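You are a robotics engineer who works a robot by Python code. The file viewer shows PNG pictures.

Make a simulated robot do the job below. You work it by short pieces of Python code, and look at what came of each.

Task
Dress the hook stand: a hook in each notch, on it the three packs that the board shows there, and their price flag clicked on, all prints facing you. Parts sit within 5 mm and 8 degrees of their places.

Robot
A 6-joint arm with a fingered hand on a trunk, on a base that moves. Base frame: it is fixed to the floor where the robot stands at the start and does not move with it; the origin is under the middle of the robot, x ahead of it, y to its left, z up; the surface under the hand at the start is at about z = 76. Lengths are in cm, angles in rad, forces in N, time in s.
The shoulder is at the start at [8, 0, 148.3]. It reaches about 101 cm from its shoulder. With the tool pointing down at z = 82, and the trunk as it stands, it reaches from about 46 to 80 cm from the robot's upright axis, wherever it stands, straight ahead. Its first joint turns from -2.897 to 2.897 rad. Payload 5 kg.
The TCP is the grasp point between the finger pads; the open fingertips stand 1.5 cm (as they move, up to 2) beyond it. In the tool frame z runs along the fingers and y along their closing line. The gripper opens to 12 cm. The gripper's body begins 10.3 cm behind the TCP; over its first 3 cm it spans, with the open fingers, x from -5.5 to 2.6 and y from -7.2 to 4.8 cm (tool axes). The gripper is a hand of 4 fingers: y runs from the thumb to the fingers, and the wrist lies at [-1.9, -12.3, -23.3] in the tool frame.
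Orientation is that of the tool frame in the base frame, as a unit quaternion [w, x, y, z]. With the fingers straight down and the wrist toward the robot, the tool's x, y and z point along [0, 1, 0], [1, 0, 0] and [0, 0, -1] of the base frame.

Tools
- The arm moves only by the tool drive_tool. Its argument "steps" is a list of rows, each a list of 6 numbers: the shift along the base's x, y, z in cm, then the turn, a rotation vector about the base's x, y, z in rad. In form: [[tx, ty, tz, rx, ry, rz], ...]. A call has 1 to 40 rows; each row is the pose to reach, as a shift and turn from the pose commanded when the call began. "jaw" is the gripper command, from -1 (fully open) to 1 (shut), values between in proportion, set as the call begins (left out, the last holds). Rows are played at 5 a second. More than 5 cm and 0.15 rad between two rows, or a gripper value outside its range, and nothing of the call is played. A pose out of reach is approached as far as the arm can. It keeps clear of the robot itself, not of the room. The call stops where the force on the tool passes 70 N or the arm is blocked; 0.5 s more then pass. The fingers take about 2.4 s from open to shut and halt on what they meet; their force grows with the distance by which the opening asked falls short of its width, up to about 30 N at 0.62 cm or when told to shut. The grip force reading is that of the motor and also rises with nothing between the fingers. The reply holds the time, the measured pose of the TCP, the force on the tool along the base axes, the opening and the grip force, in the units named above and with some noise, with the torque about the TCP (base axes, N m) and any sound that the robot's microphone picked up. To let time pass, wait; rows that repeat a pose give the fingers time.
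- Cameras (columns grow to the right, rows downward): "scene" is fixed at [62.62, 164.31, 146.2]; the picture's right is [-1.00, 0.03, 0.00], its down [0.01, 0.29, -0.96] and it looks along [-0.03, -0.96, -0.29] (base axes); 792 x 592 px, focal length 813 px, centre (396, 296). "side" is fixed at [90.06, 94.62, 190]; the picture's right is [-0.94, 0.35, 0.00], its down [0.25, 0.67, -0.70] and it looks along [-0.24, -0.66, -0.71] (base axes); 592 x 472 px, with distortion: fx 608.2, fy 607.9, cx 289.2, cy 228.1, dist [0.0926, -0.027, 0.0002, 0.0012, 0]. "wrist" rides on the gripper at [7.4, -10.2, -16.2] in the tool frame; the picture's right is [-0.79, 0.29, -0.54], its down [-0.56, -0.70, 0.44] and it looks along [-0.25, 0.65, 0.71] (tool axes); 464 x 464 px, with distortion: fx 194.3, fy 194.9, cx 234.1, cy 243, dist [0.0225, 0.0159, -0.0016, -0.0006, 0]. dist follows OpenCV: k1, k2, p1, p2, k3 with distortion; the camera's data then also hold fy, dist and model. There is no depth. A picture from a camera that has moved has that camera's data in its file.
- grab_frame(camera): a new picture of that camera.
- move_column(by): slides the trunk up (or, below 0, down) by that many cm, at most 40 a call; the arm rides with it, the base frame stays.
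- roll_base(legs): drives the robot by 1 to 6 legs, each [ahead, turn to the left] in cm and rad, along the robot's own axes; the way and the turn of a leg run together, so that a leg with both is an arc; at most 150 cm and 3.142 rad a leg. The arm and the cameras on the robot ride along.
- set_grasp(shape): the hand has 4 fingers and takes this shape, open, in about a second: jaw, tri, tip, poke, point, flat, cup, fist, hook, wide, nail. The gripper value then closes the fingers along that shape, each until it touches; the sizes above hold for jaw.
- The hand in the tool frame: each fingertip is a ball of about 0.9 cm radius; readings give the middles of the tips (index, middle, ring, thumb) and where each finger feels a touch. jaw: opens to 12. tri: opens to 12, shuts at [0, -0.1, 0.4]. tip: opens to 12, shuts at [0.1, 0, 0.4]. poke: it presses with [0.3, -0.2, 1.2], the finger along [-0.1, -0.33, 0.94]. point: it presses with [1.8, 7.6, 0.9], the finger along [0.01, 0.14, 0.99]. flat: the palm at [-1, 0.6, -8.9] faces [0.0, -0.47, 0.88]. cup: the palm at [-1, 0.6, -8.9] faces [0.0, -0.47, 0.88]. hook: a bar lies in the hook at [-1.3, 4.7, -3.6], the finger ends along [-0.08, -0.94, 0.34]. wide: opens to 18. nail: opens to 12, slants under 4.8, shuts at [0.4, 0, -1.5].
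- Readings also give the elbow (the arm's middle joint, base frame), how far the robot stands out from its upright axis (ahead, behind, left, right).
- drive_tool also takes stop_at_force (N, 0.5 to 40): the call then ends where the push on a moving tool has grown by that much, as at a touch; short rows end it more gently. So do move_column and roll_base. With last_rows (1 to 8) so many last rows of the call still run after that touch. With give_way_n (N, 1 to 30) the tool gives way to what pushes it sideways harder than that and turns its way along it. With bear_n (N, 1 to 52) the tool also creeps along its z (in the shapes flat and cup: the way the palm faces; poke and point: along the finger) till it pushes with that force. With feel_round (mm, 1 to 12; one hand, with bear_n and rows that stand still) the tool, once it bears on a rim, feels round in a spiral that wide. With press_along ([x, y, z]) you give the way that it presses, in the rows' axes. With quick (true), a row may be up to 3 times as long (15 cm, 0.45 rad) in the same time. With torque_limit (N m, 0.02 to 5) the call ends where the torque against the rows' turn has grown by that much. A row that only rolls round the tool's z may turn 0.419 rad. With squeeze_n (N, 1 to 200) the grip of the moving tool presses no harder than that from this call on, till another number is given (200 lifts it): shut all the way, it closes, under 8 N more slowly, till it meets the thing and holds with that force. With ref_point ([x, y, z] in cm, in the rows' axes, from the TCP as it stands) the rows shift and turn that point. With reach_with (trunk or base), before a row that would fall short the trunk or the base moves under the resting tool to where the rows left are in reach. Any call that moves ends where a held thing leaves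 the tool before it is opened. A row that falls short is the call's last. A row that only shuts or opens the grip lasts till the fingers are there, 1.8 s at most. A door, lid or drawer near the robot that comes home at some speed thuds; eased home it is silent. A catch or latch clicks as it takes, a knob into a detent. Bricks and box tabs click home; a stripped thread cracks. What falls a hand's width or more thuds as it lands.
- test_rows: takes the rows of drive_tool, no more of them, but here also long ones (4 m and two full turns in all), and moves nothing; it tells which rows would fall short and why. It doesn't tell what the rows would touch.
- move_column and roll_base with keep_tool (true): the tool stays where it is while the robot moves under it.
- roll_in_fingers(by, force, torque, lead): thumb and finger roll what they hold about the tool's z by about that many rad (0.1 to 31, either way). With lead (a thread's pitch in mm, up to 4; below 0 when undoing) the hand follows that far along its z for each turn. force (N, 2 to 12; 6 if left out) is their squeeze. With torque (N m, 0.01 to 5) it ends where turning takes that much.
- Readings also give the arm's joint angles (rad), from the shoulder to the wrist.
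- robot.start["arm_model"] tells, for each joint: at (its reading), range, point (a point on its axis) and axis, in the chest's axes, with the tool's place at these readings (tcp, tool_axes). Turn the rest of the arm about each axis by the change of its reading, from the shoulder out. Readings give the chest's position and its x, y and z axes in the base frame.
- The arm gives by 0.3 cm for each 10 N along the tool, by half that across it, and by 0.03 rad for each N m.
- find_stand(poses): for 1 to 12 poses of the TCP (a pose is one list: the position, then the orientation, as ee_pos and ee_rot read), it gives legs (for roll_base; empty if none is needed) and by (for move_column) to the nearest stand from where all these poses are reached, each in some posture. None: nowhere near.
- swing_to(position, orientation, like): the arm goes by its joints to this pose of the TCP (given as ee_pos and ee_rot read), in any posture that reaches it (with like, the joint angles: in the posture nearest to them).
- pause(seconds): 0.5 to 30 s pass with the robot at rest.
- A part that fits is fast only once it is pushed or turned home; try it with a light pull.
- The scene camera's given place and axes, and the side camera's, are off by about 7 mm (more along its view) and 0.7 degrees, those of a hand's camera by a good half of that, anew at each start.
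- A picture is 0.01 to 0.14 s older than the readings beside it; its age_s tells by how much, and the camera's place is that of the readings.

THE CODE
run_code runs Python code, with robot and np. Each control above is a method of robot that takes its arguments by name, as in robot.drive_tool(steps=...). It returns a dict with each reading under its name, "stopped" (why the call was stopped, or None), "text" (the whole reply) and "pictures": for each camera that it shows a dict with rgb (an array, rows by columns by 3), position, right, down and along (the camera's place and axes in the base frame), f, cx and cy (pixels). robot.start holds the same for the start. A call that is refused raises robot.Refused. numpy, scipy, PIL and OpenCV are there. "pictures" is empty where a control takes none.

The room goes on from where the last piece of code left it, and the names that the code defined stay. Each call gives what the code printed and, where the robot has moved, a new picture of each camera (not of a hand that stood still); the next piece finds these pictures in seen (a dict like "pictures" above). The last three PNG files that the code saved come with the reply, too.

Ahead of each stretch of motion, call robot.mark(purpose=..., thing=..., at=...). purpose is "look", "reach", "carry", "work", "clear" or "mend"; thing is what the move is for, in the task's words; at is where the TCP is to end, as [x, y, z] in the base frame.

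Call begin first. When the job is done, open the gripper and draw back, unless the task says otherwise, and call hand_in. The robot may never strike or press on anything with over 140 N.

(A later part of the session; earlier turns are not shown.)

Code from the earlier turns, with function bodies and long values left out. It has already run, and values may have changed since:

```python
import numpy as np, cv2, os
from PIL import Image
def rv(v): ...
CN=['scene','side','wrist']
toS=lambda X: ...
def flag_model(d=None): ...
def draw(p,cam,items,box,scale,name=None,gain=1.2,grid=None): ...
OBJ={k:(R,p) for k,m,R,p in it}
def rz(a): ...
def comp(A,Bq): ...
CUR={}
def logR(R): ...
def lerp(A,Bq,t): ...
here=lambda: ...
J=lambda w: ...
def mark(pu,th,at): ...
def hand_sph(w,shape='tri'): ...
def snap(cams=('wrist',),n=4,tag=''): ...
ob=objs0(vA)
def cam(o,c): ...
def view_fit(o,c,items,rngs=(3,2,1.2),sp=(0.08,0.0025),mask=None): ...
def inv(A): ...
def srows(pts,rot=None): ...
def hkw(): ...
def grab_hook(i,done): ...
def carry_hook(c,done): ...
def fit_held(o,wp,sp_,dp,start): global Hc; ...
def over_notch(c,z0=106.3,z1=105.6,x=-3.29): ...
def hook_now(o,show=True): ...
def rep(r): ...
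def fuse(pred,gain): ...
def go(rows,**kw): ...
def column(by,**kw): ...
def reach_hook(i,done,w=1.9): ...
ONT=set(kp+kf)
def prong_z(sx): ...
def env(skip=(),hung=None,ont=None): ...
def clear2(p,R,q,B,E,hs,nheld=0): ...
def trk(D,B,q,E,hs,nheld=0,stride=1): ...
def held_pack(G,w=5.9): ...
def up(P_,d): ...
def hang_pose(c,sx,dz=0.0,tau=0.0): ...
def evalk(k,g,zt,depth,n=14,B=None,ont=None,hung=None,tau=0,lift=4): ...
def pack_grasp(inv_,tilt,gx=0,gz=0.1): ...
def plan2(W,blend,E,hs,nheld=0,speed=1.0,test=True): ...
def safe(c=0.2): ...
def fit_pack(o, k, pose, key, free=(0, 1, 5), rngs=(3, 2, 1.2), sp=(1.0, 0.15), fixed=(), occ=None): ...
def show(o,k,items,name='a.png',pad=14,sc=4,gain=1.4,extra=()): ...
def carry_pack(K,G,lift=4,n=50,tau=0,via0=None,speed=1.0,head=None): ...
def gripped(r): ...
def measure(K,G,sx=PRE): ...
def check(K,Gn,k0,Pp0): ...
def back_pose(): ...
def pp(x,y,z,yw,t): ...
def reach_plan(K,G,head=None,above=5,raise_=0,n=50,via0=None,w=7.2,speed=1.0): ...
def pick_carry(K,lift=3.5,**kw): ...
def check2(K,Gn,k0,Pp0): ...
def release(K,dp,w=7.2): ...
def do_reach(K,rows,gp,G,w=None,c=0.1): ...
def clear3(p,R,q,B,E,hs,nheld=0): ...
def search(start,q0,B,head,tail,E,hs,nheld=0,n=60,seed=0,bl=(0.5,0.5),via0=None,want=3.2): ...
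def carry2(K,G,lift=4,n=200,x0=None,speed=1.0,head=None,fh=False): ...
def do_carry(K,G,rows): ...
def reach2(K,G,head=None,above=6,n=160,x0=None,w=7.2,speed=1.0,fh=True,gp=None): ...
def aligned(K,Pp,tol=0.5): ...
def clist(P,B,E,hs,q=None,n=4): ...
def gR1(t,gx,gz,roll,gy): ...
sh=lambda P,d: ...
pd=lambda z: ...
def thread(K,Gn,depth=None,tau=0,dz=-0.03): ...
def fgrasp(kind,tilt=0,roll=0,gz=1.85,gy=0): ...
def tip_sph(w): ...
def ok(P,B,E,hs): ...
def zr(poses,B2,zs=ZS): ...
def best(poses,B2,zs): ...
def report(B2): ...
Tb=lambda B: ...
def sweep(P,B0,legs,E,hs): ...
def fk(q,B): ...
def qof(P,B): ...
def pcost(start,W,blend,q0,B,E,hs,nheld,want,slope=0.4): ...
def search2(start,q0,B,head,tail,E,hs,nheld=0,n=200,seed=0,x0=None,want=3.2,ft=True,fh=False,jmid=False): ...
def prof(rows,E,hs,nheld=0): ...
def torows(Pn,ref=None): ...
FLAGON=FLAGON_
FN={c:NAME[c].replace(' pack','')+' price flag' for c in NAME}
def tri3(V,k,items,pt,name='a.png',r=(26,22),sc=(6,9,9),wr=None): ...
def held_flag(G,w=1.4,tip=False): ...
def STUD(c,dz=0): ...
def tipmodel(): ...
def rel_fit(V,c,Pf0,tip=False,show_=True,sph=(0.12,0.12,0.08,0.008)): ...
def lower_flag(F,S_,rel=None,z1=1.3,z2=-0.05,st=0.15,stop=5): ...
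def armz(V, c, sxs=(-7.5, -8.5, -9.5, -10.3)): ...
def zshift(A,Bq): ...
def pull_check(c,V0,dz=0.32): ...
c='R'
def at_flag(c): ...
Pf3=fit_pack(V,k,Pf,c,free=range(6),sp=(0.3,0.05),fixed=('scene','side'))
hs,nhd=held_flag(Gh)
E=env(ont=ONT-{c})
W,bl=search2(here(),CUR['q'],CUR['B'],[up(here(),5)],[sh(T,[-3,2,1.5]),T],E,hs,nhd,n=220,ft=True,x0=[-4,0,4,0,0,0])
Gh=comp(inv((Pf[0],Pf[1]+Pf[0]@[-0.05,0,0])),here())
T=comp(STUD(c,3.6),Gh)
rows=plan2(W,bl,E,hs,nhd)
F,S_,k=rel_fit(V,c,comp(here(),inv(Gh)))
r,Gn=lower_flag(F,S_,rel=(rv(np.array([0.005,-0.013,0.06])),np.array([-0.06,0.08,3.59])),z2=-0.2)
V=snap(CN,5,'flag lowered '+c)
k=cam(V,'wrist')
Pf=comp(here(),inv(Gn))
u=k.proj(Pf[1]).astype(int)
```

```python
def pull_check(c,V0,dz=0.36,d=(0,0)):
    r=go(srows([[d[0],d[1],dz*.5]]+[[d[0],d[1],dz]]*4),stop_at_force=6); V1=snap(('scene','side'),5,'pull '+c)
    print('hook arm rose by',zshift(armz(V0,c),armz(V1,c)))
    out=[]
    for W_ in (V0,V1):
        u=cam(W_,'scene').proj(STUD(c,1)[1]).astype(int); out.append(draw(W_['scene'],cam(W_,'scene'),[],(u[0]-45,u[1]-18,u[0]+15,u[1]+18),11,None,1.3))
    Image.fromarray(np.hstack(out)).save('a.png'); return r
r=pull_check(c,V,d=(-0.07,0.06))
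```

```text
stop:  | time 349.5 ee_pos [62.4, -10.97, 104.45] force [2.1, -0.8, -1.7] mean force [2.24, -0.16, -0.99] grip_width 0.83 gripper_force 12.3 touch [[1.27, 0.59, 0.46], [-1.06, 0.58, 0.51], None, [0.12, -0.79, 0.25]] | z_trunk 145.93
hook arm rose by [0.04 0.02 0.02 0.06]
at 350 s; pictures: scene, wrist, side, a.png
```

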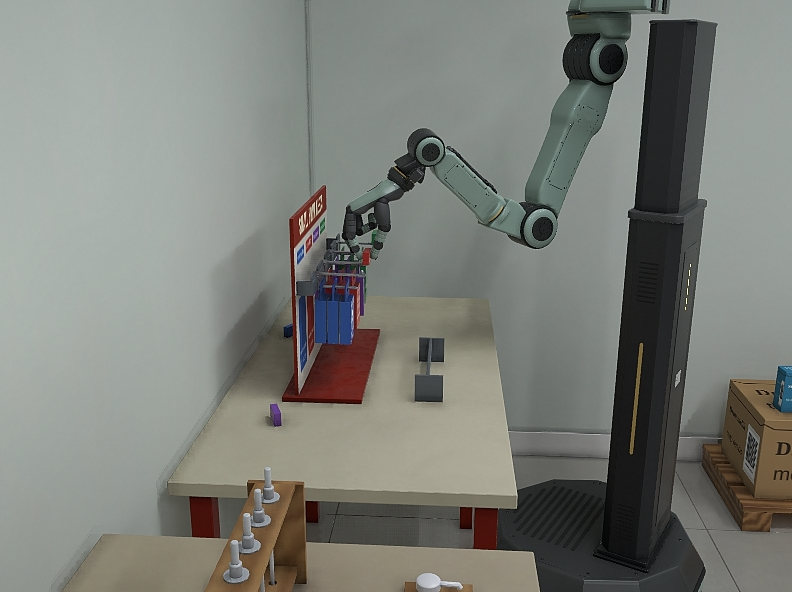

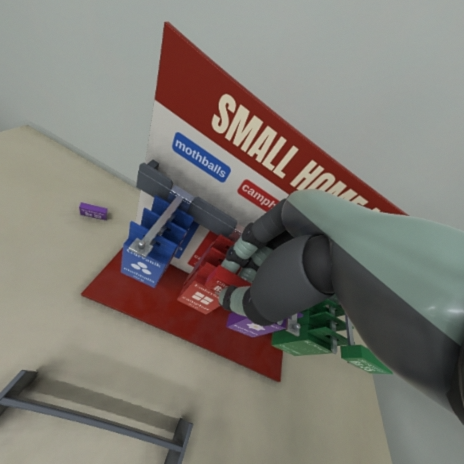

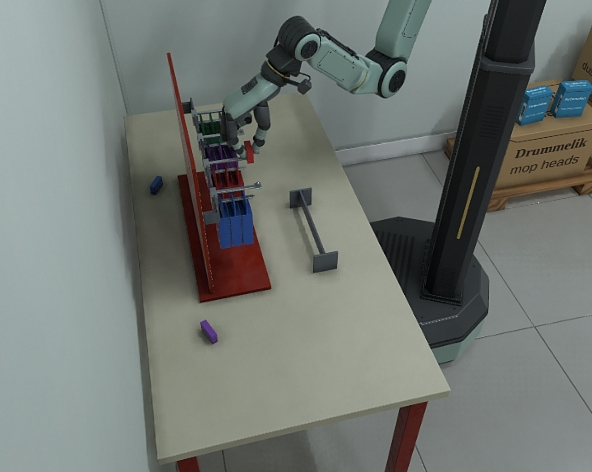

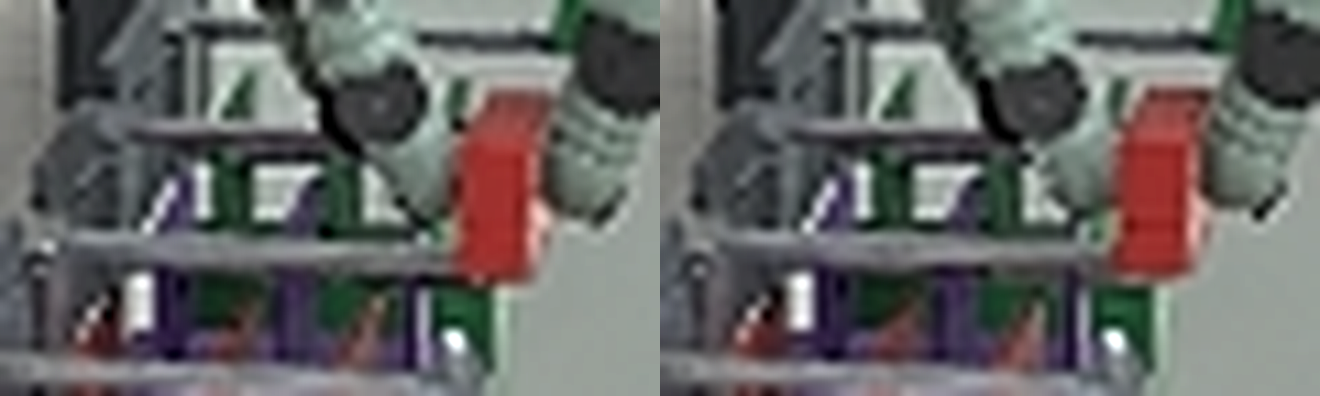

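```python
mark('clear',FN[c],CUR['p']+[0,0,4]); r=go([[0]*6],jaw=J(3.2)); FLAGON.add(c)
V=snap(CN,5,'flag on '+c); k=view_fit(V,'wrist',[ob['S']]); Pf=fit_pack(V,k,STUD(c),c,free=range(6),sp=(0.2,0.08),fixed=('scene','side'))
OBJ['P']=fit_pack(V,k,OBJ['P'],'P',fixed=('scene','side'))
c='P'; E=env(ont=ONT-{c},skip=('table',)); hs=hand_sph(3.2); Bn=CUR['B'][:3]
for zt in (112,115,118):
  for tl,ro,yw in ((-0.15,-0.08,0),(-0.25,-0.08,0),(-0.2,-0.12,0),(-0.3,-0.12,0),(-0.15,-0.08,-0.08),(-0.2,-0.05,0)):
    g=fgrasp('t',tl,ro,1.9); g=(rz(yw)@g[0],g[1]); gp=comp(OBJ[c],g); q=qof(gp,(*Bn,zt))
    if q is None: print(zt,tl,ro,yw,'no'); continue
    cs=[clear3(gp[1]+[0,0,d],gp[0],q,(*Bn,zt+d),E,hs)[0] for d in range(0,31,2)]
    print(zt,tl,ro,yw,clist(gp,(*Bn,zt),E,hs,n=2),'descent min %.2f at +%d'%(min(cs),2*np.argmin(cs)))
```

```text
stop:  | time 351.2 ee_pos [62.48, -11.07, 104.47] force [0.3, 0.3, 0.6] mean force [0.68, 0.09, -0.57] grip_width 3.19 gripper_force 0.0 | z_trunk 145.77
view [-0.052  0.032  0.036  0.001  0.003  0.001] med 0.11 162
fit R [ 0.056  0.007  0.209 -0.005 -0.039 -0.023] sd [0.039 0.043 0.051 0.022 0.016 0.019] n [38, 22, 25] med 0.08
fit P [-0.027  0.     0.     0.     0.    -0.002] sd [0.024 0.04  0.015] n [38, 27, 43] med 0.09
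112 -0.15 -0.08 0 hungB/37 3.17 studB/37 3.47 q [-1.23  1.07  0.76 -0.37 -1.18  0.33] descent min 2.76 at +4
112 -0.25 -0.08 0 hungB/37 4.90 studB/37 5.22 q [-1.26  1.11  0.66 -0.48 -1.17  0.34] descent min 4.60 at +4
112 -0.2 -0.12 0 hungB/37 4.26 studB/37 4.70 q [-1.24  1.04  0.79 -0.43 -1.17  0.33] descent min 3.78 at +4
112 -0.3 -0.12 0 hungB/37 5.90 studB/37 6.38 q [-1.27  1.08  0.7  -0.54 -1.16  0.34] descent min 5.65 at +4
112 -0.15 -0.08 -0.08 hungB/37 3.98 studB/37 4.26 q [-1.24  1.09  0.7  -0.43 -1.19  0.43] descent min 3.72 at +4
112 -0.2 -0.05 0 hungB/37 3.96 studB/37 4.13 q [-1.24  1.12  0.64 -0.42 -1.18  0.34] descent min 3.58 at +4
115 -0.15 -0.08 0 studB/37 3.20 hungB/37 3.34 q [-1.23  1.05  0.7  -0.38 -1.12  0.36] descent min 2.74 at +4
115 -0.25 -0.08 0 studB/37 4.99 hungB/37 5.06 q [-1.26  1.1   0.59 -0.49 -1.1   0.38] descent min 4.64 at +4
115 -0.2 -0.12 0 hungB/37 4.36 studB/37 4.43 q [-1.24  1.03  0.73 -0.45 -1.11  0.36] descent min 3.76 at +4
115 -0.3 -0.12 0 hungB/37 5.98 studB/37 6.13 q [-1.27  1.07  0.63 -0.55 -1.1   0.38] descent min 5.63 at +4
115 -0.15 -0.08 -0.08 studB/37 4.02 hungB/37 4.15 q [-1.24  1.08  0.64 -0.45 -1.12  0.47] descent min 3.69 at +4
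115 -0.2 -0.05 0 studB/37 3.92 hungB/37 4.17 q [-1.24  1.12  0.57 -0.43 -1.11  0.38] descent min 3.62 at +4
118 -0.15 -0.08 0 studB/37 2.96 hungB/37 3.58 q [-1.23  1.05  0.62 -0.4  -1.04  0.39] descent min 2.72 at +2
118 -0.25 -0.08 0 studB/37 4.80 hungB/37 5.31 q [-1.26  1.11  0.49 -0.52 -1.02  0.44] descent min 4.66 at +2
118 -0.2 -0.12 0 studB/37 4.16 hungB/37 4.52 q [-1.24  1.02  0.66 -0.47 -1.03  0.4 ] descent min 3.75 at +4
118 -0.3 -0.12 0 studB/37 5.89 hungB/37 6.14 q [-1.27  1.08  0.53 -0.58 -1.02  0.44] descent min 5.61 at +4
118 -0.15 -0.08 -0.08 studB/37 3.81 hungB/37 4.41 q [-1.24  1.08  0.54 -0.47 -1.04  0.51] descent min 3.67 at +2
118 -0.2 -0.05 0 studB/36 3.70 hungB/37 4.51 q [-1.24  1.13  0.46 -0.46 -1.02  0.43] descent min 3.64 at +2
at 351 s; pictures: scene, wrist, side
```

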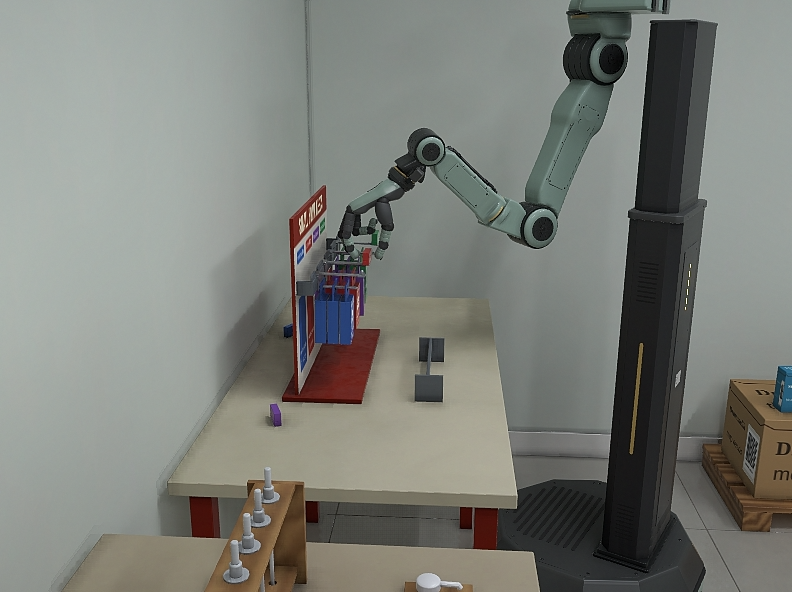

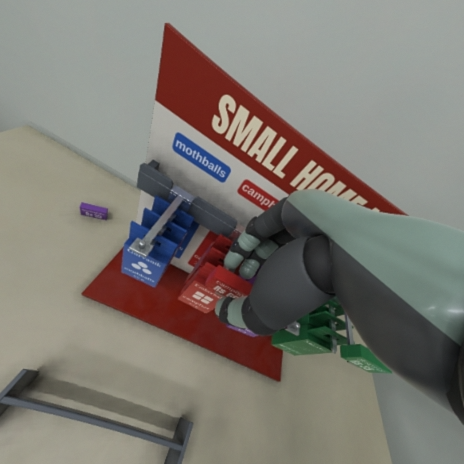

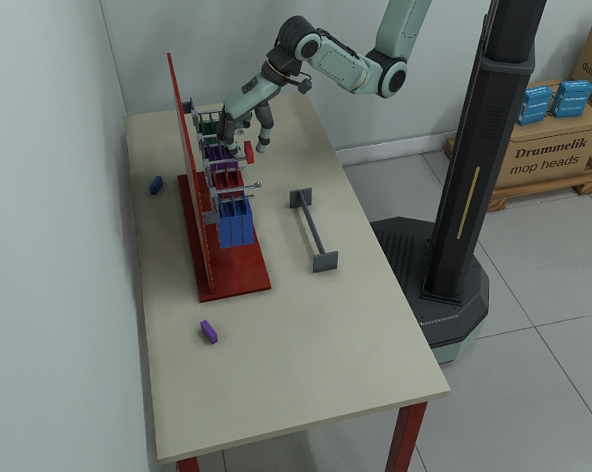

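```python
Gf=fgrasp('t',-0.16,-0.07,1.9); gp=comp(OBJ[c],Gf); dz=28.0; E=env(); T=up(gp,dz)
W,bl=search2(here(),CUR['q'],CUR['B'],[up(here(),6)],[sh(T,[-7,1,1]),T],E,hs,n=240,ft=True,fh=True,x0=[-5,4,2,0,0,0]); rows=plan2(W,bl,E,hs); prof(rows,E,hs)
```

```text
cost 0.02 rows 9 [-3.45  1.95 -1.88 -0.14  0.2  -0.01  1.01 -0.66 -0.02 -0.07 -0.03 -0.07 -0.2   1.38 -1.23  0.01 -0.08  0.03]
13 rows {'joint': (0.232, 4, 0.34), 'clear': (0.76, 'flagR/15', 0.0), 'mid': 3.2, 'sing': 1.04, 'q': array([-1.23,  1.07,  0.59, -0.41, -1.04,  0.4 ]), 'score': 1.2626048929519624}
[-13   5 105] flagR/15 0.80 s6.1 | [-13   6 107] flagR/15 1.74 s6.0 | [-13   9 108] flagR/5 2.86 s5.8 | [-13  13 108] studB/0 4.37 s5.7 | [-12  17 108] studB/15 3.80 s5.6 | [-11  21 107] board/7 3.71 s5.7 | [ -9  24 107] board/7 3.55 s6.0 | [ -7  28 107] board/12 4.17 s6.4 | [ -4  31 107] board/12 6.31 s6.8 | [ -2  32 107] board/11 7.50 s7.1 | [  1  33 107] board/10 7.34 s7.3 | [  2  33 106] board/10 7.19 s7.4 | [  3  32 106] board/10 7.21 s7.4
at 351 s; pictures: scene, wrist, side
```

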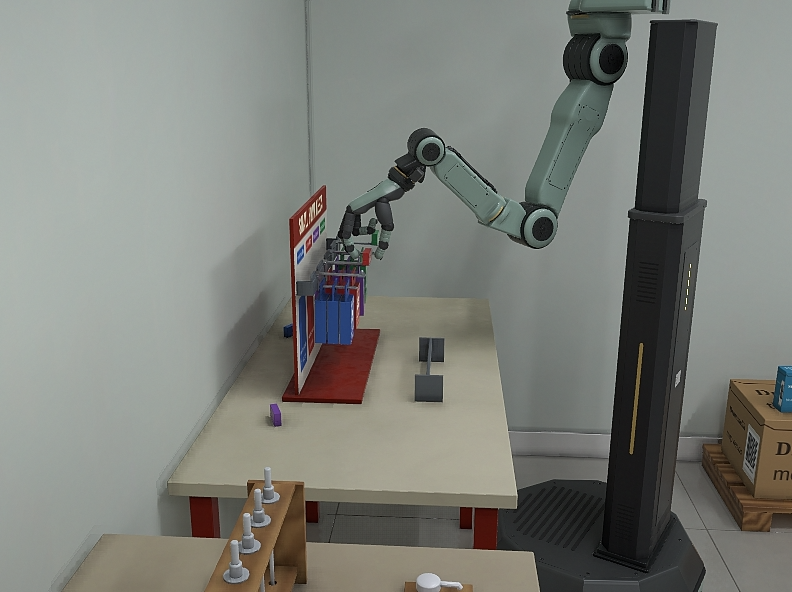

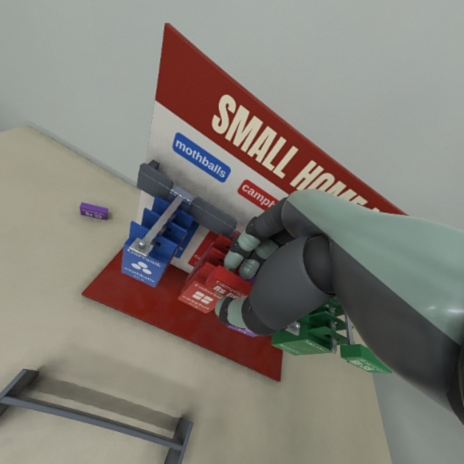

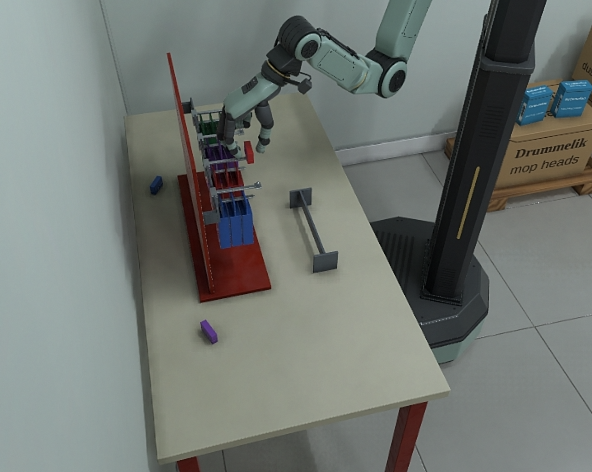

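```python
safe(0.3); mark('reach',FN[c],gp[1]); r=go(rows); assert not r['stopped']
V=snap(CN,4,'over flag P'); k=cam(V,'wrist'); Pf=fit_pack(V,k,OBJ[c],c); e=comp(inv(Pf),up(here(),-dz))[1]-Gf[1]; print('line error',e,'elbow',toS(np.array(r['elbow'])))
print([round(clear3(CUR['p']-[0,0,d],CUR['R'],CUR['q'],(*CUR['B'][:3],CUR['B'][3]-d),env(ont=ONT-{c},skip=('table',)),hs)[0],1) for d in range(0,29,4)])
assert abs(e[:2]).max()<0.35
r=column(-(dz+e[2]*0.5)); Pf,t=at_flag(c)
```

```text
stop:  | time 354.3 ee_pos [80.69, 14.9, 106.12] force [-1.0, 0.1, 0.8] grip_width 3.18 gripper_force 0.1 | z_trunk 145.77
fit P [ 0.144 -0.123  0.     0.     0.     0.023] sd [0.032 0.044 0.023] n [38] med 0.26
line error [-0.171  0.213 -0.054] elbow [-36.009   5.934 130.09 ]
[7.3, 5.6, 5.4, 5.4, 5.4, 4.4, 3.1, 3.2]
stop:  | time 357.9 ee_pos [80.87, 14.91, 78.19] force [0.0, 0.5, -0.2] grip_width 3.18 gripper_force 0.1 | z_trunk 118.12
fit P [ 0.106 -0.117  0.     0.     0.    -0.018] sd [0.046 0.023 0.025] n [38] med 0.07
tips in flag frame [[2.47, 1.33, 1.85], [2.6, -0.83, 2.24], [-2.59, 0.14, 1.67]]
at 358 s; pictures: scene, wrist, side, a.png
```

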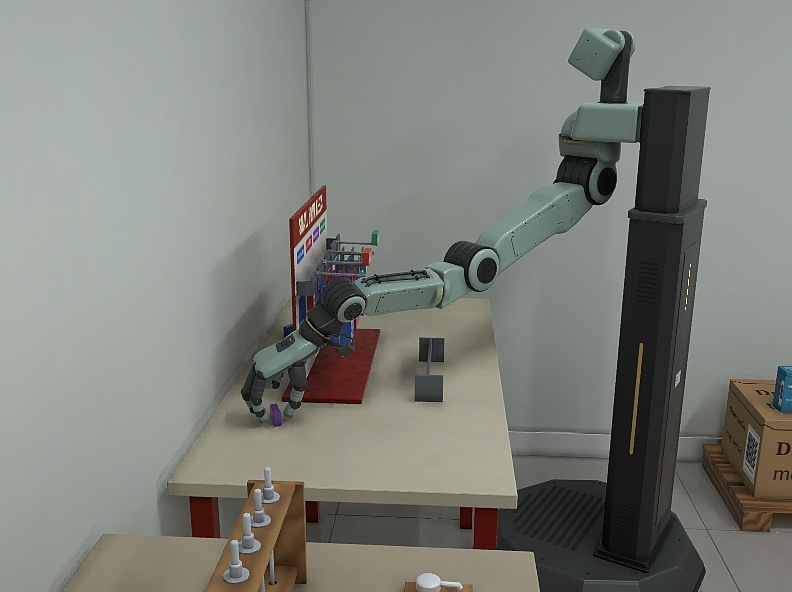

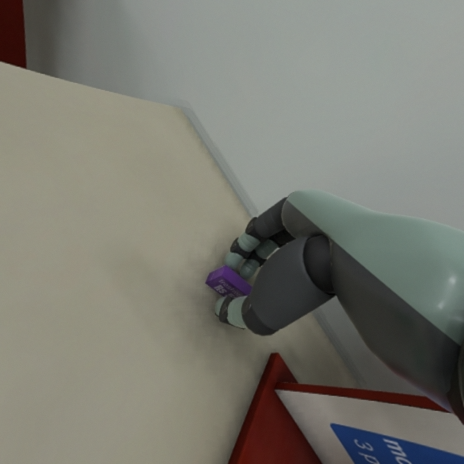

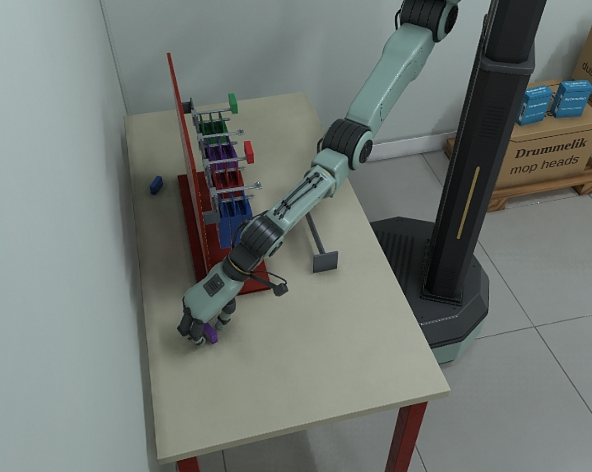

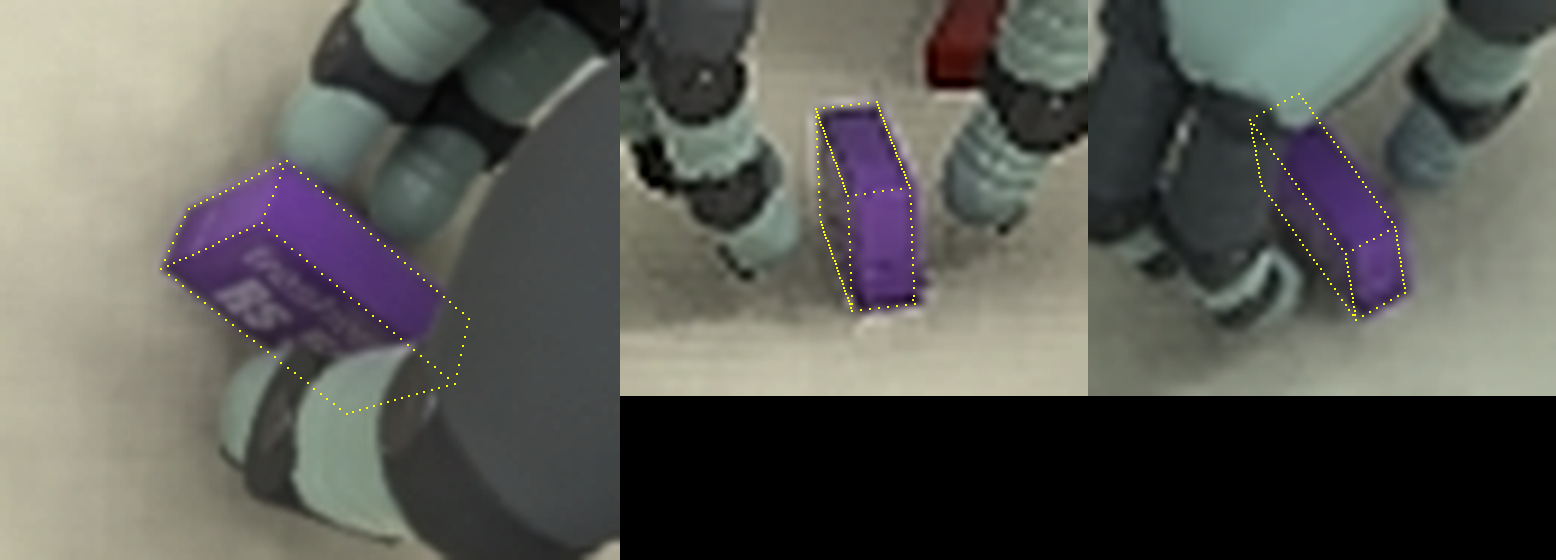

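```python
r=go([[0]*6],jaw=1,squeeze_n=12); assert sum(t is not None for t in r['touch'])==3 and 0.6<r['grip_width']<1.5
Gh=comp(inv((Pf[0],Pf[1]+Pf[0]@[-0.05,0,0])),here()); mark('carry',FN[c],comp(STUD(c),Gh)[1]); r=column(28); ONT.discard(c)
V=snap(CN,4,'lifted flag P'); k=cam(V,'wrist'); Pf4=fit_pack(V,k,comp(here(),inv(Gh)),c,free=range(6),sp=(0.15,0.08),fixed=('scene','side'))
tri3(V,k,[(flag_model(),*Pf4)],Pf4[1]+[0,0,1.4])
Gh=comp(inv(Pf4),here()); hs,nhd=held_flag(Gh); E=env(); T=comp(STUD(c,3.6),Gh)
W,bl=search2(here(),CUR['q'],CUR['B'],[sh(here(),[-10,-1,1])],[sh(T,[-1,4,2]),T],E,hs,nhd,n=240,ft=True,fh=True,x0=[-7,1,2,0,0,0]); rows=plan2(W,bl,E,hs,nhd); prof(rows,E,hs,nhd)
```

```text
stop:  | time 359.6 ee_pos [80.86, 14.89, 78.08] force [-1.1, 0.1, 0.2] mean force [0.05, -0.17, 0.34] grip_width 0.8 gripper_force 12.2 touch [[1.05, 0.45, 0.5], [-1.21, 0.66, 0.38], None, [0.14, -0.86, 0.34]] | z_trunk 118.12
stop:  | time 363.8 ee_pos [80.87, 14.87, 106.02] force [-0.4, -0.1, -0.4] grip_width 0.8 gripper_force 11.9 touch [[1.05, 0.46, 0.5], [-1.19, 0.65, 0.39], None, [0.11, -0.94, 0.37]] | z_trunk 145.79
fit P [-0.164 -0.067  0.016 -0.018 -0.03   0.103] sd [0.055 0.042 0.057 0.027 0.026 0.02 ] n [24, 15, 17] med 0.22
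cost 0.03 rows 10 [-1.57 -3.11  3.05 -0.26 -0.16 -0.14  1.07 -0.27  0.49  0.08 -0.03 -0.09  1.28 -0.57 -1.33 -0.11 -0.07 -0.25]
14 rows {'joint': (0.187, 4, 0.87), 'clear': (2.56, 'studP/34', 0.99), 'mid': 3.3, 'sing': 1.03, 'q': array([-0.92,  0.29,  2.11, -0.43, -1.78,  0.24]), 'score': 1.2466666666666668}
[  2  32 106] board/10 7.10 s7.4 | [  0  32 106] board/10 6.98 s7.4 | [ -3  31 106] board/12 6.38 s7.2 | [ -6  28 107] board/12 4.44 s6.9 | [ -8  24 108] board/7 3.45 s6.5 | [-10  20 109] board/7 3.80 s6.2 | [-11  16 110] studB/36 4.88 s5.9 | [-12  12 111] flagR/32 4.61 s5.7 | [-12   7 111] flagR/36 3.91 s5.6 | [-12   3 111] flagR/36 3.52 s5.5 | [-13   0 110] flagR/36 3.29 s5.4 | [-13  -3 109] studP/32 3.75 s5.3 | [-13  -4 108] studP/32 2.92 s5.3 | [-13  -5 108] studP/34 2.56 s5.2
at 364 s; pictures: scene, wrist, side, a.png
```

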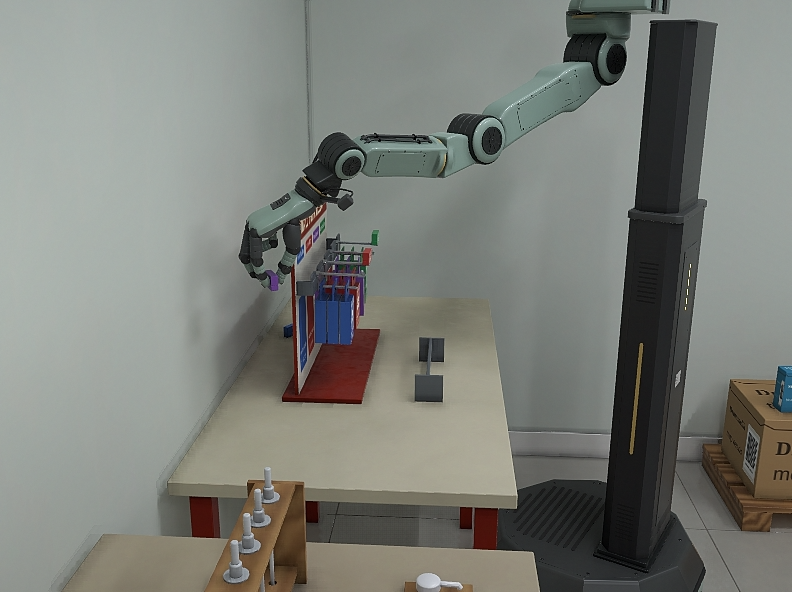

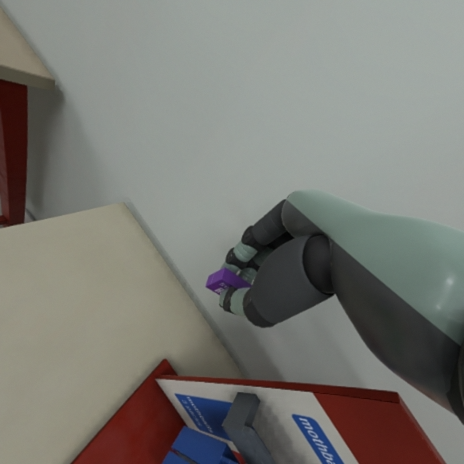

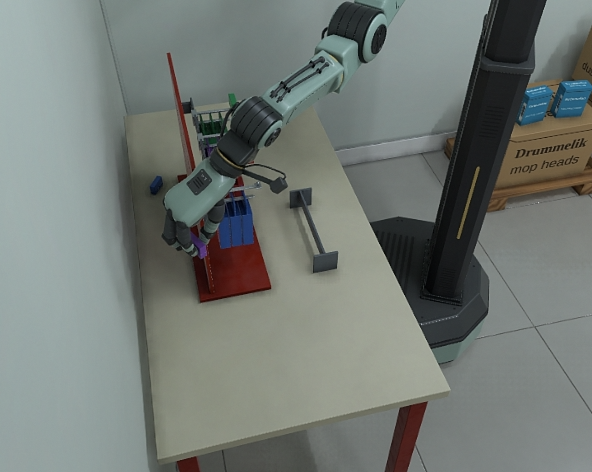

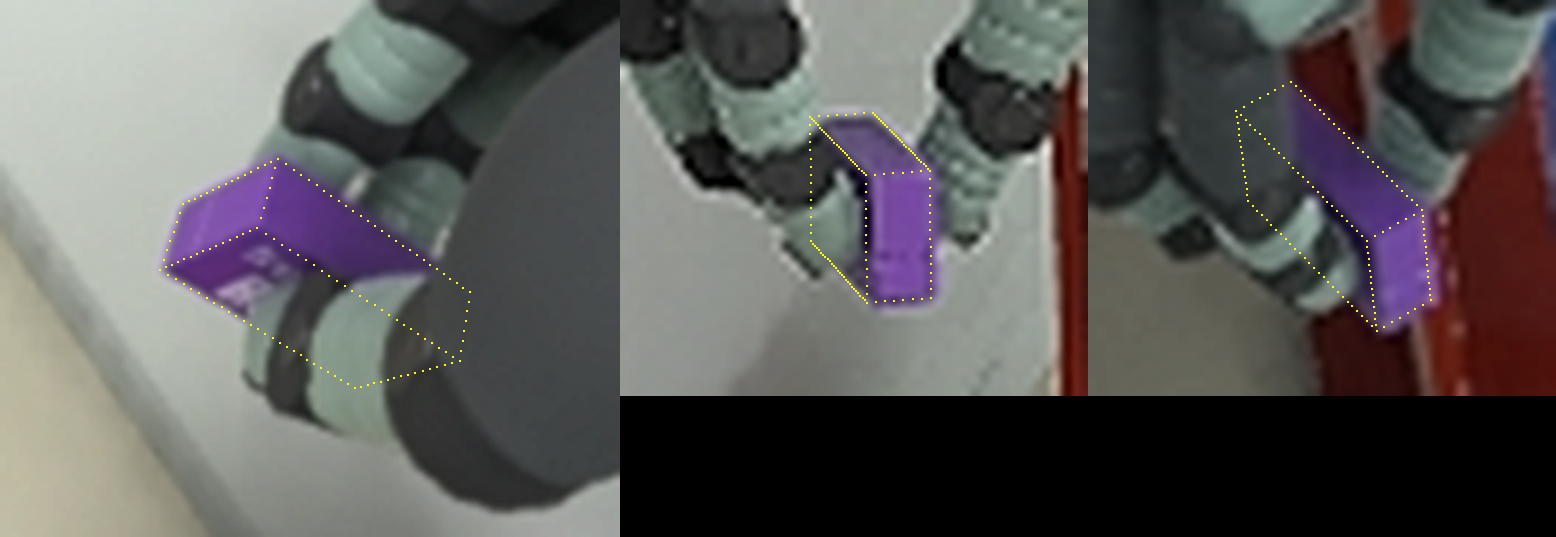

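```python
safe(0.8); r=go(rows); assert not r['stopped']
V=snap(CN,6,'flag over stud '+c); F,S_,k=rel_fit(V,c,comp(here(),inv(Gh)))
u=k.proj(lerp(F,S_,0.5)[1]).astype(int); tri3(V,k,[],lerp(F,S_,0.3)[1],'b.png',sc=(8,11,11),r=(19,22),wr=(u[0]-38,u[1]-42,u[0]+38,u[1]+30))
```

```text
stop:  | time 367.0 ee_pos [61.58, -20.65, 107.89] force [-0.7, 0.5, -0.3] grip_width 0.77 gripper_force 12.0 touch [[1.1, 0.45, 0.52], [-1.2, 0.63, 0.38], None, [0.1, -0.87, 0.43]] | z_trunk 145.79
flag [ 0.058  0.034  0.011  0.002 -0.042  0.023] hook [-0.035 -0.028  0.025  0.001] cam [-0.035 -0.045  0.011  0.001  0.    -0.   ] n [38, 24, 14, 30, 0, 43, 18]
REL [0.189 0.046 3.652] sd [0.099 0.054 0.092] turn [-0.001 -0.041  0.02 ]
at 367 s; pictures: scene, wrist, side, a.png, b.png
```

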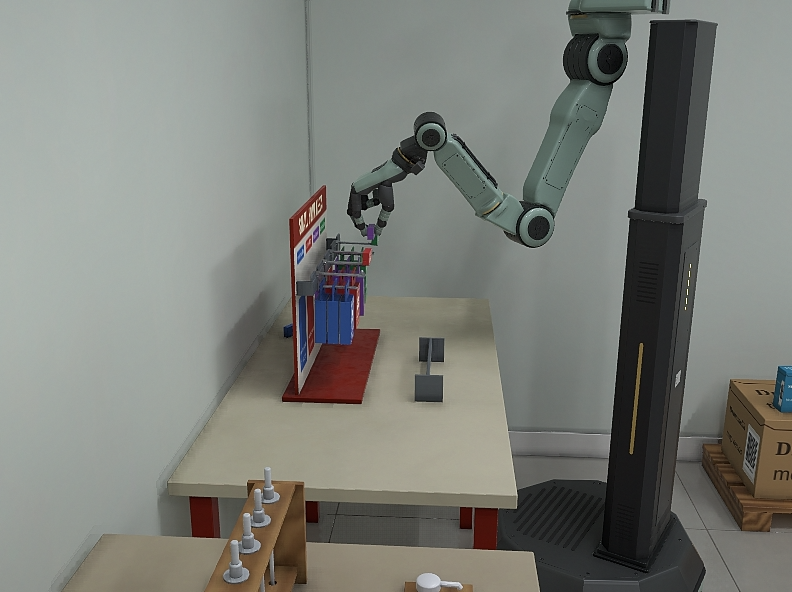

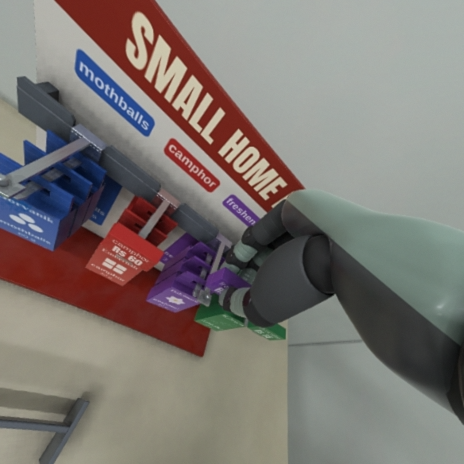

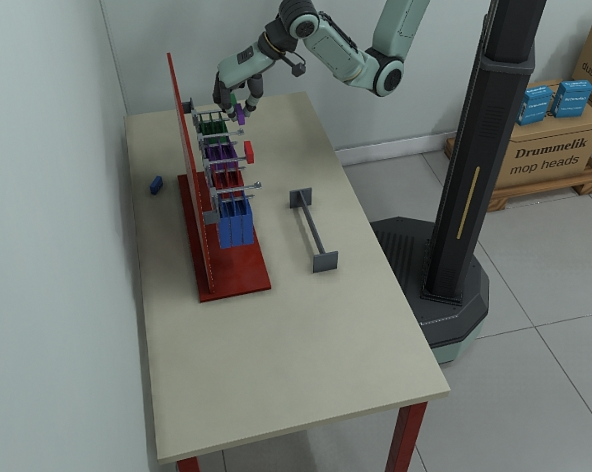

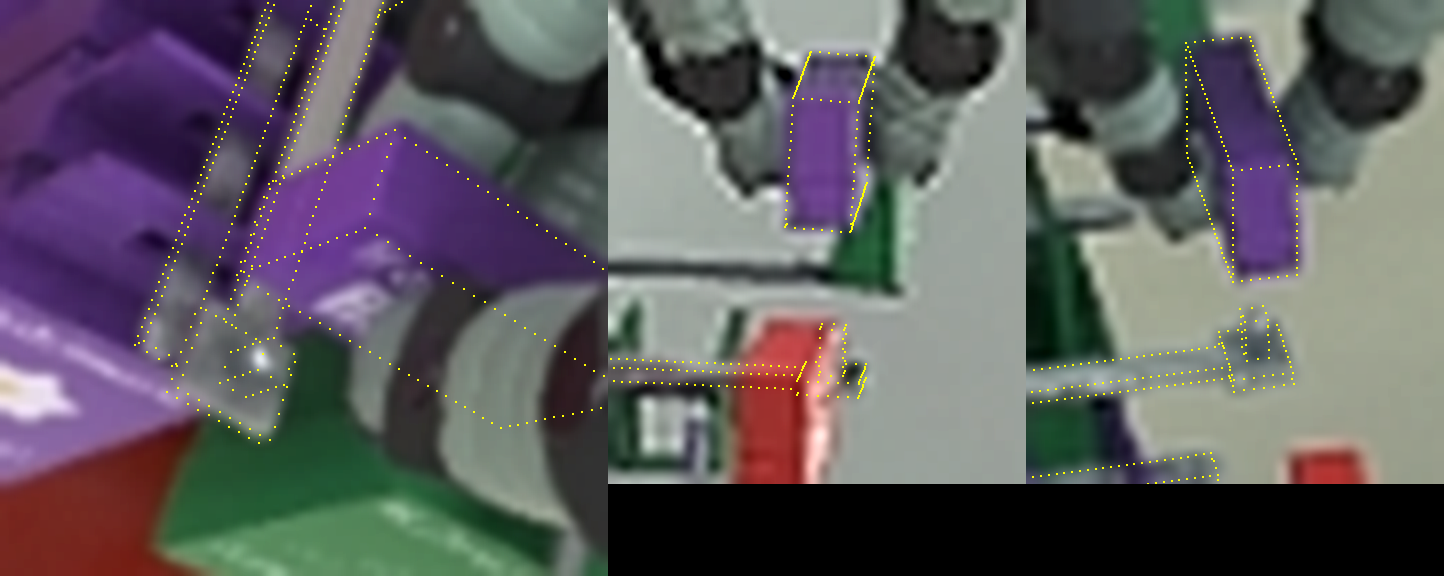

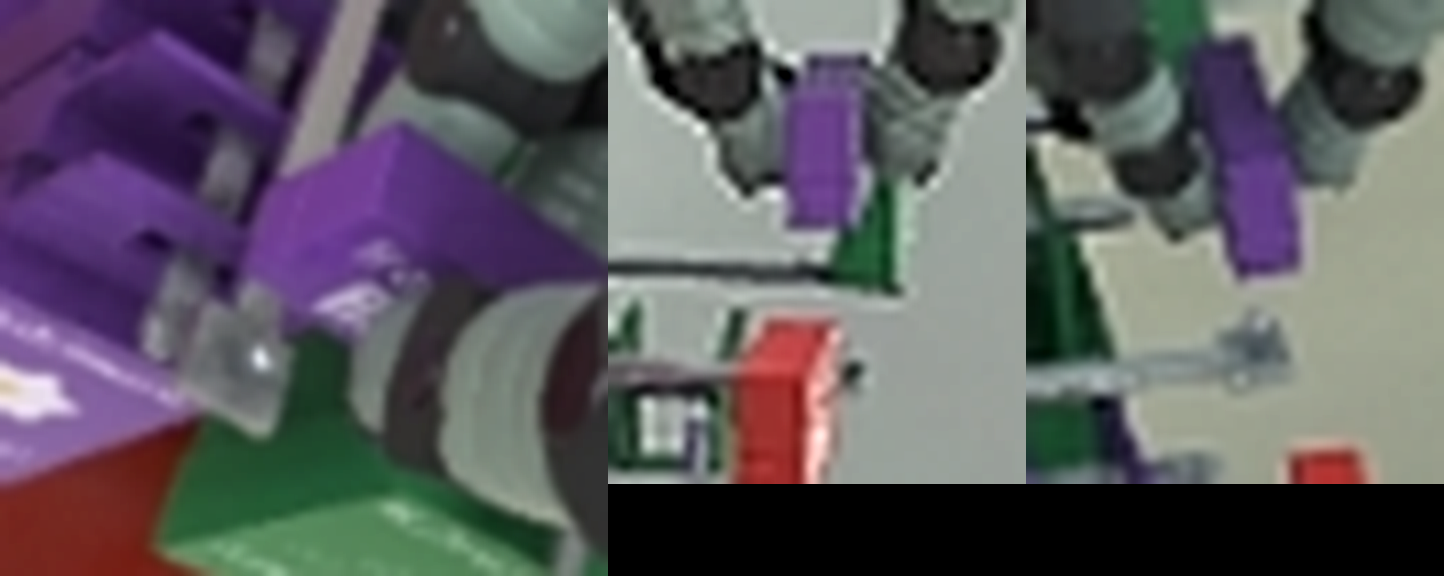

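```python
mark('work',FN[c],comp(STUD(c),Gh)[1])
r,Gn=lower_flag(F,S_,rel=(rv(np.array([0,-0.03,0.02])),np.array([0.17,0.0,3.65])),z2=-0.5,stop=8)
V=snap(CN,5,'flag lowered '+c); k=view_fit(V,'wrist',[ob['S']]); Pf=fit_pack(V,k,STUD(c),c,free=range(6),sp=(0.2,0.08),fixed=('scene','side'))
u=k.proj(Pf[1]).astype(int); tri3(V,k,[(flag_model(),*STUD(c))],Pf[1]+[0,0,1],'b.png',sc=(8,11,11),r=(19,22),wr=(u[0]-38,u[1]-42,u[0]+38,u[1]+30)); print(r['text'])
```

```text
stop: stopped in row 18: the force on the tool changed by as much  | time 371.4 ee_pos [61.56, -20.65, 104.13] force [0.4, 0.7, 3.0] grip_width 0.81 gripper_force 12.4 touch [[1.08, 0.41, 0.61], [-1.18, 0.58, 0.43], None, [0.02, -0.87, 0.29]] | z_trunk 145.7
  >> heard snap
flag rel stud by the arm [ 0.02 -0.   -0.05] 18 rows
view [-0.046  0.066 -0.023  0.     0.002  0.002] med 0.14 130
fit P [ 0.04   0.145  0.106 -0.016 -0.025  0.031] sd [0.111 0.07  0.11  0.046 0.046 0.046] n [19, 0, 10] med 0.12
time: 371.4
ee_pos: [61.56, -20.65, 104.13]
ee_rot: [0.061, 0.774, 0.629, -0.04]
force: [0.4, 0.7, 3.0]
torque: [0.02, -0.01, -0.03]
grip_width: 0.81
gripper_force: 12.4
shape: tri
fingertips: [[1.1, 1.03, 0.54], [-1.18, 1.15, 0.46], [-3.28, -0.51, -7.8], [0.0, -1.7, 0.31]]
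touch: [[1.08, 0.41, 0.61], [-1.18, 0.58, 0.43], -, [0.02, -0.87, 0.29]]
joint angles: [-0.918, 0.25, 0.0, 2.047, -0.433, -1.709, 0.29]
elbow: [22.28, -25.49, 107.48]
joints allow a turn about the tool's z of: [0.873, -1.571]
trunk travel left (down, up): [-73.7, 10.3]
robot x, y, heading: [2.35, -25.83, -0.598]
stands out: [52.3, 29.6, 43.2, 33.8]
chest position: [2.57, -25.39, 145.7]
chest axes: [[0.8278, -0.5611, 0.0002], [0.5611, 0.8278, 0.0], [-0.0002, 0.0001, 1.0]]
heard: snap
stopped in row 18: the force on the tool changed by as much as was asked; the commanded pose now lies on the row's line, as far along as the tool got
at 371 s; pictures: scene, wrist, side, b.png
```

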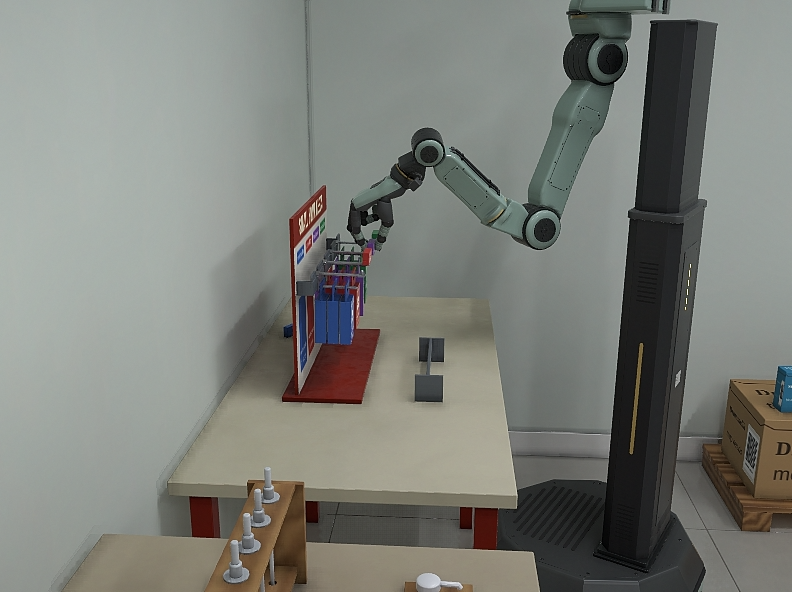

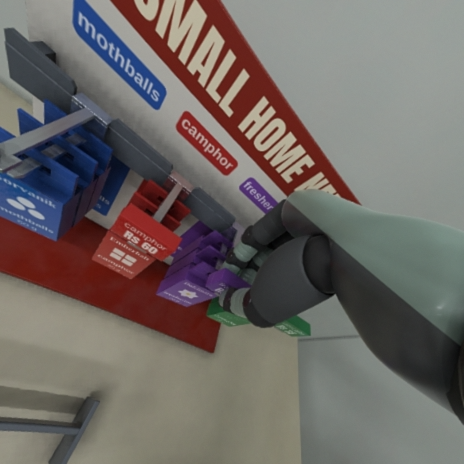

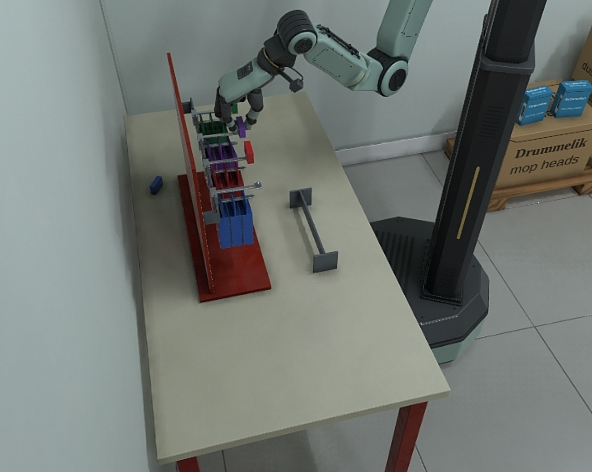

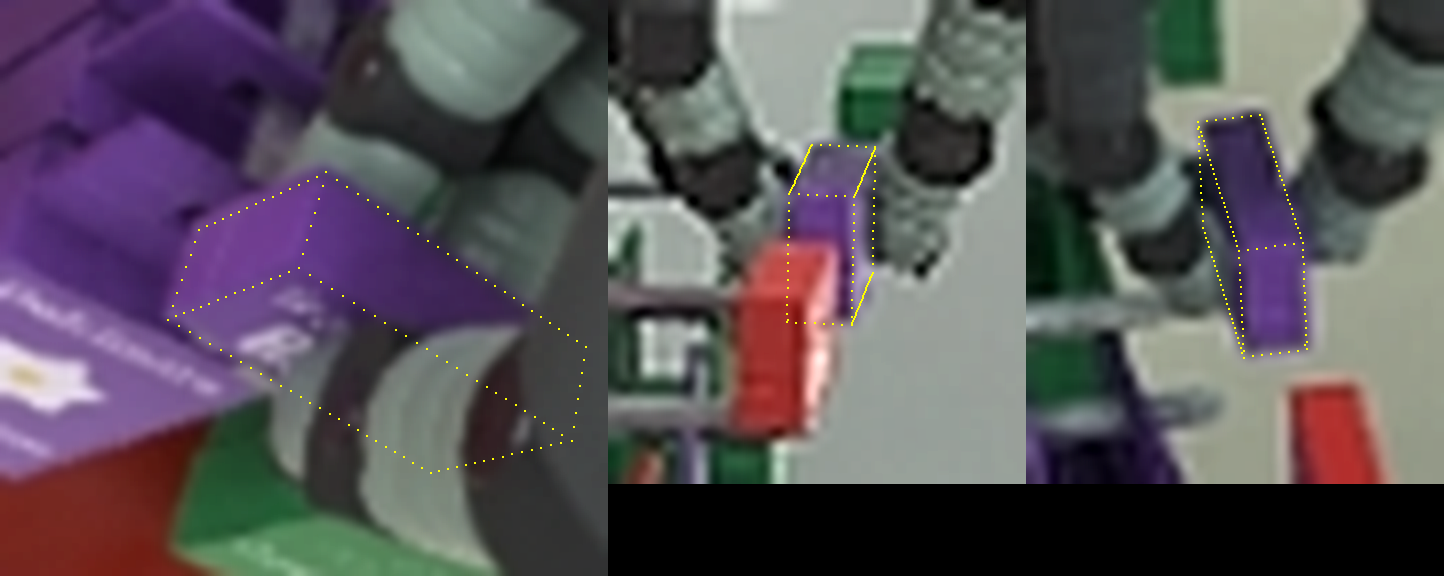

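```python
r=pull_check(c,V,dz=0.34)
```

```text
stop:  | time 372.5 ee_pos [61.55, -20.84, 104.25] force [0.2, 0.5, -0.5] mean force [0.53, 1.31, 0.51] grip_width 0.8 gripper_force 12.2 touch [[1.14, 0.43, 0.46], [-1.2, 0.56, 0.44], None, [-0.07, -0.84, 0.29]] | z_trunk 145.71
hook arm rose by [-0.02  0.04  0.06  0.06]
at 373 s; pictures: scene, wrist, side, a.png
```

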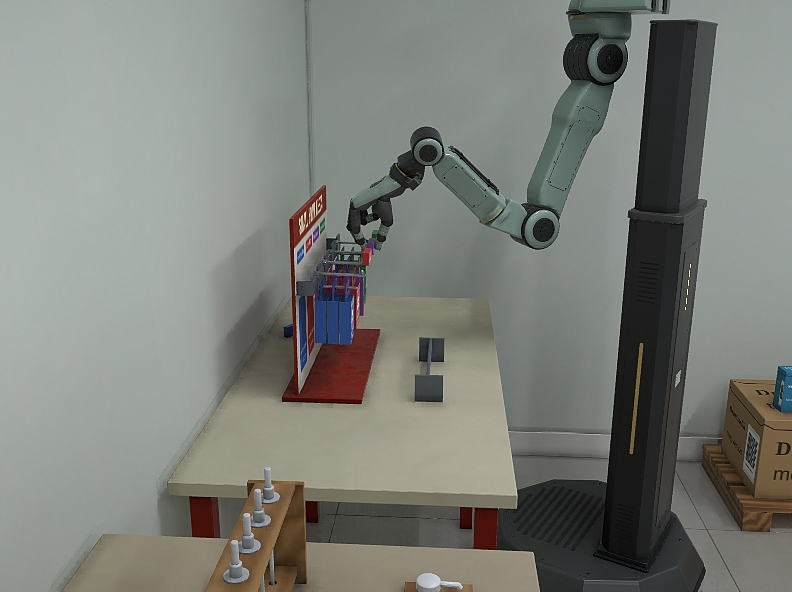

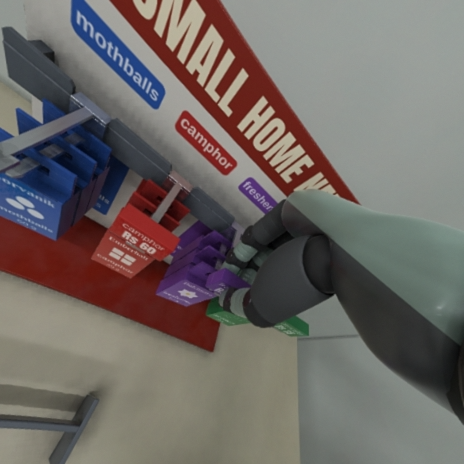

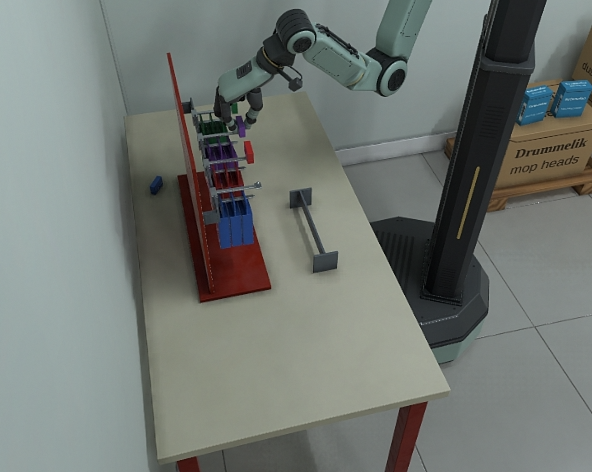

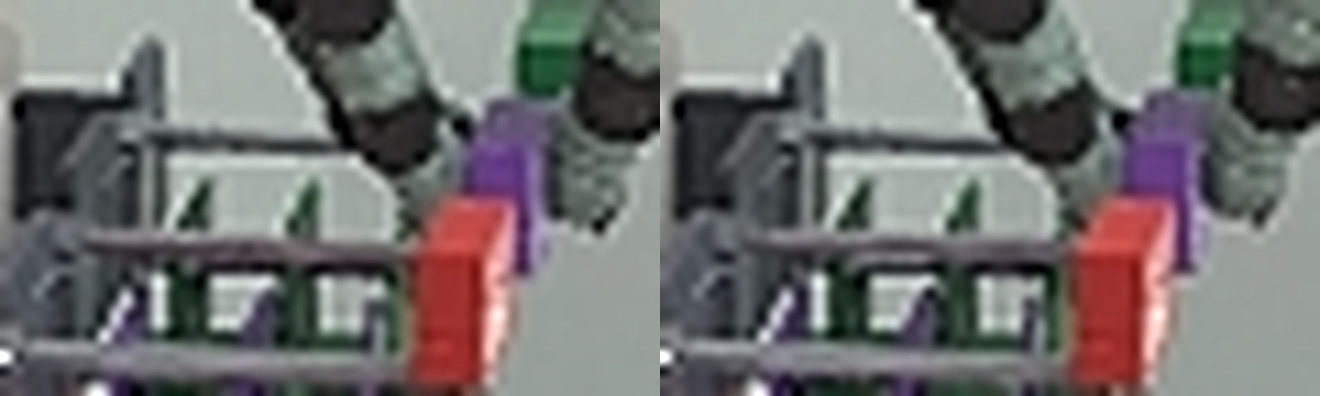

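```python
r=pull_check(c,V,dz=0.25)
```

```text
stop:  | time 373.7 ee_pos [61.51, -20.78, 104.38] force [1.6, -0.4, -1.5] mean force [2.23, -0.1, -1.48] grip_width 0.8 gripper_force 12.2 touch [[1.13, 0.42, 0.51], [-1.21, 0.56, 0.35], None, [-0.02, -0.92, 0.3]] | z_trunk 145.75
hook arm rose by [0.   0.02 0.28 0.08]
at 374 s; pictures: scene, wrist, side, a.png
```

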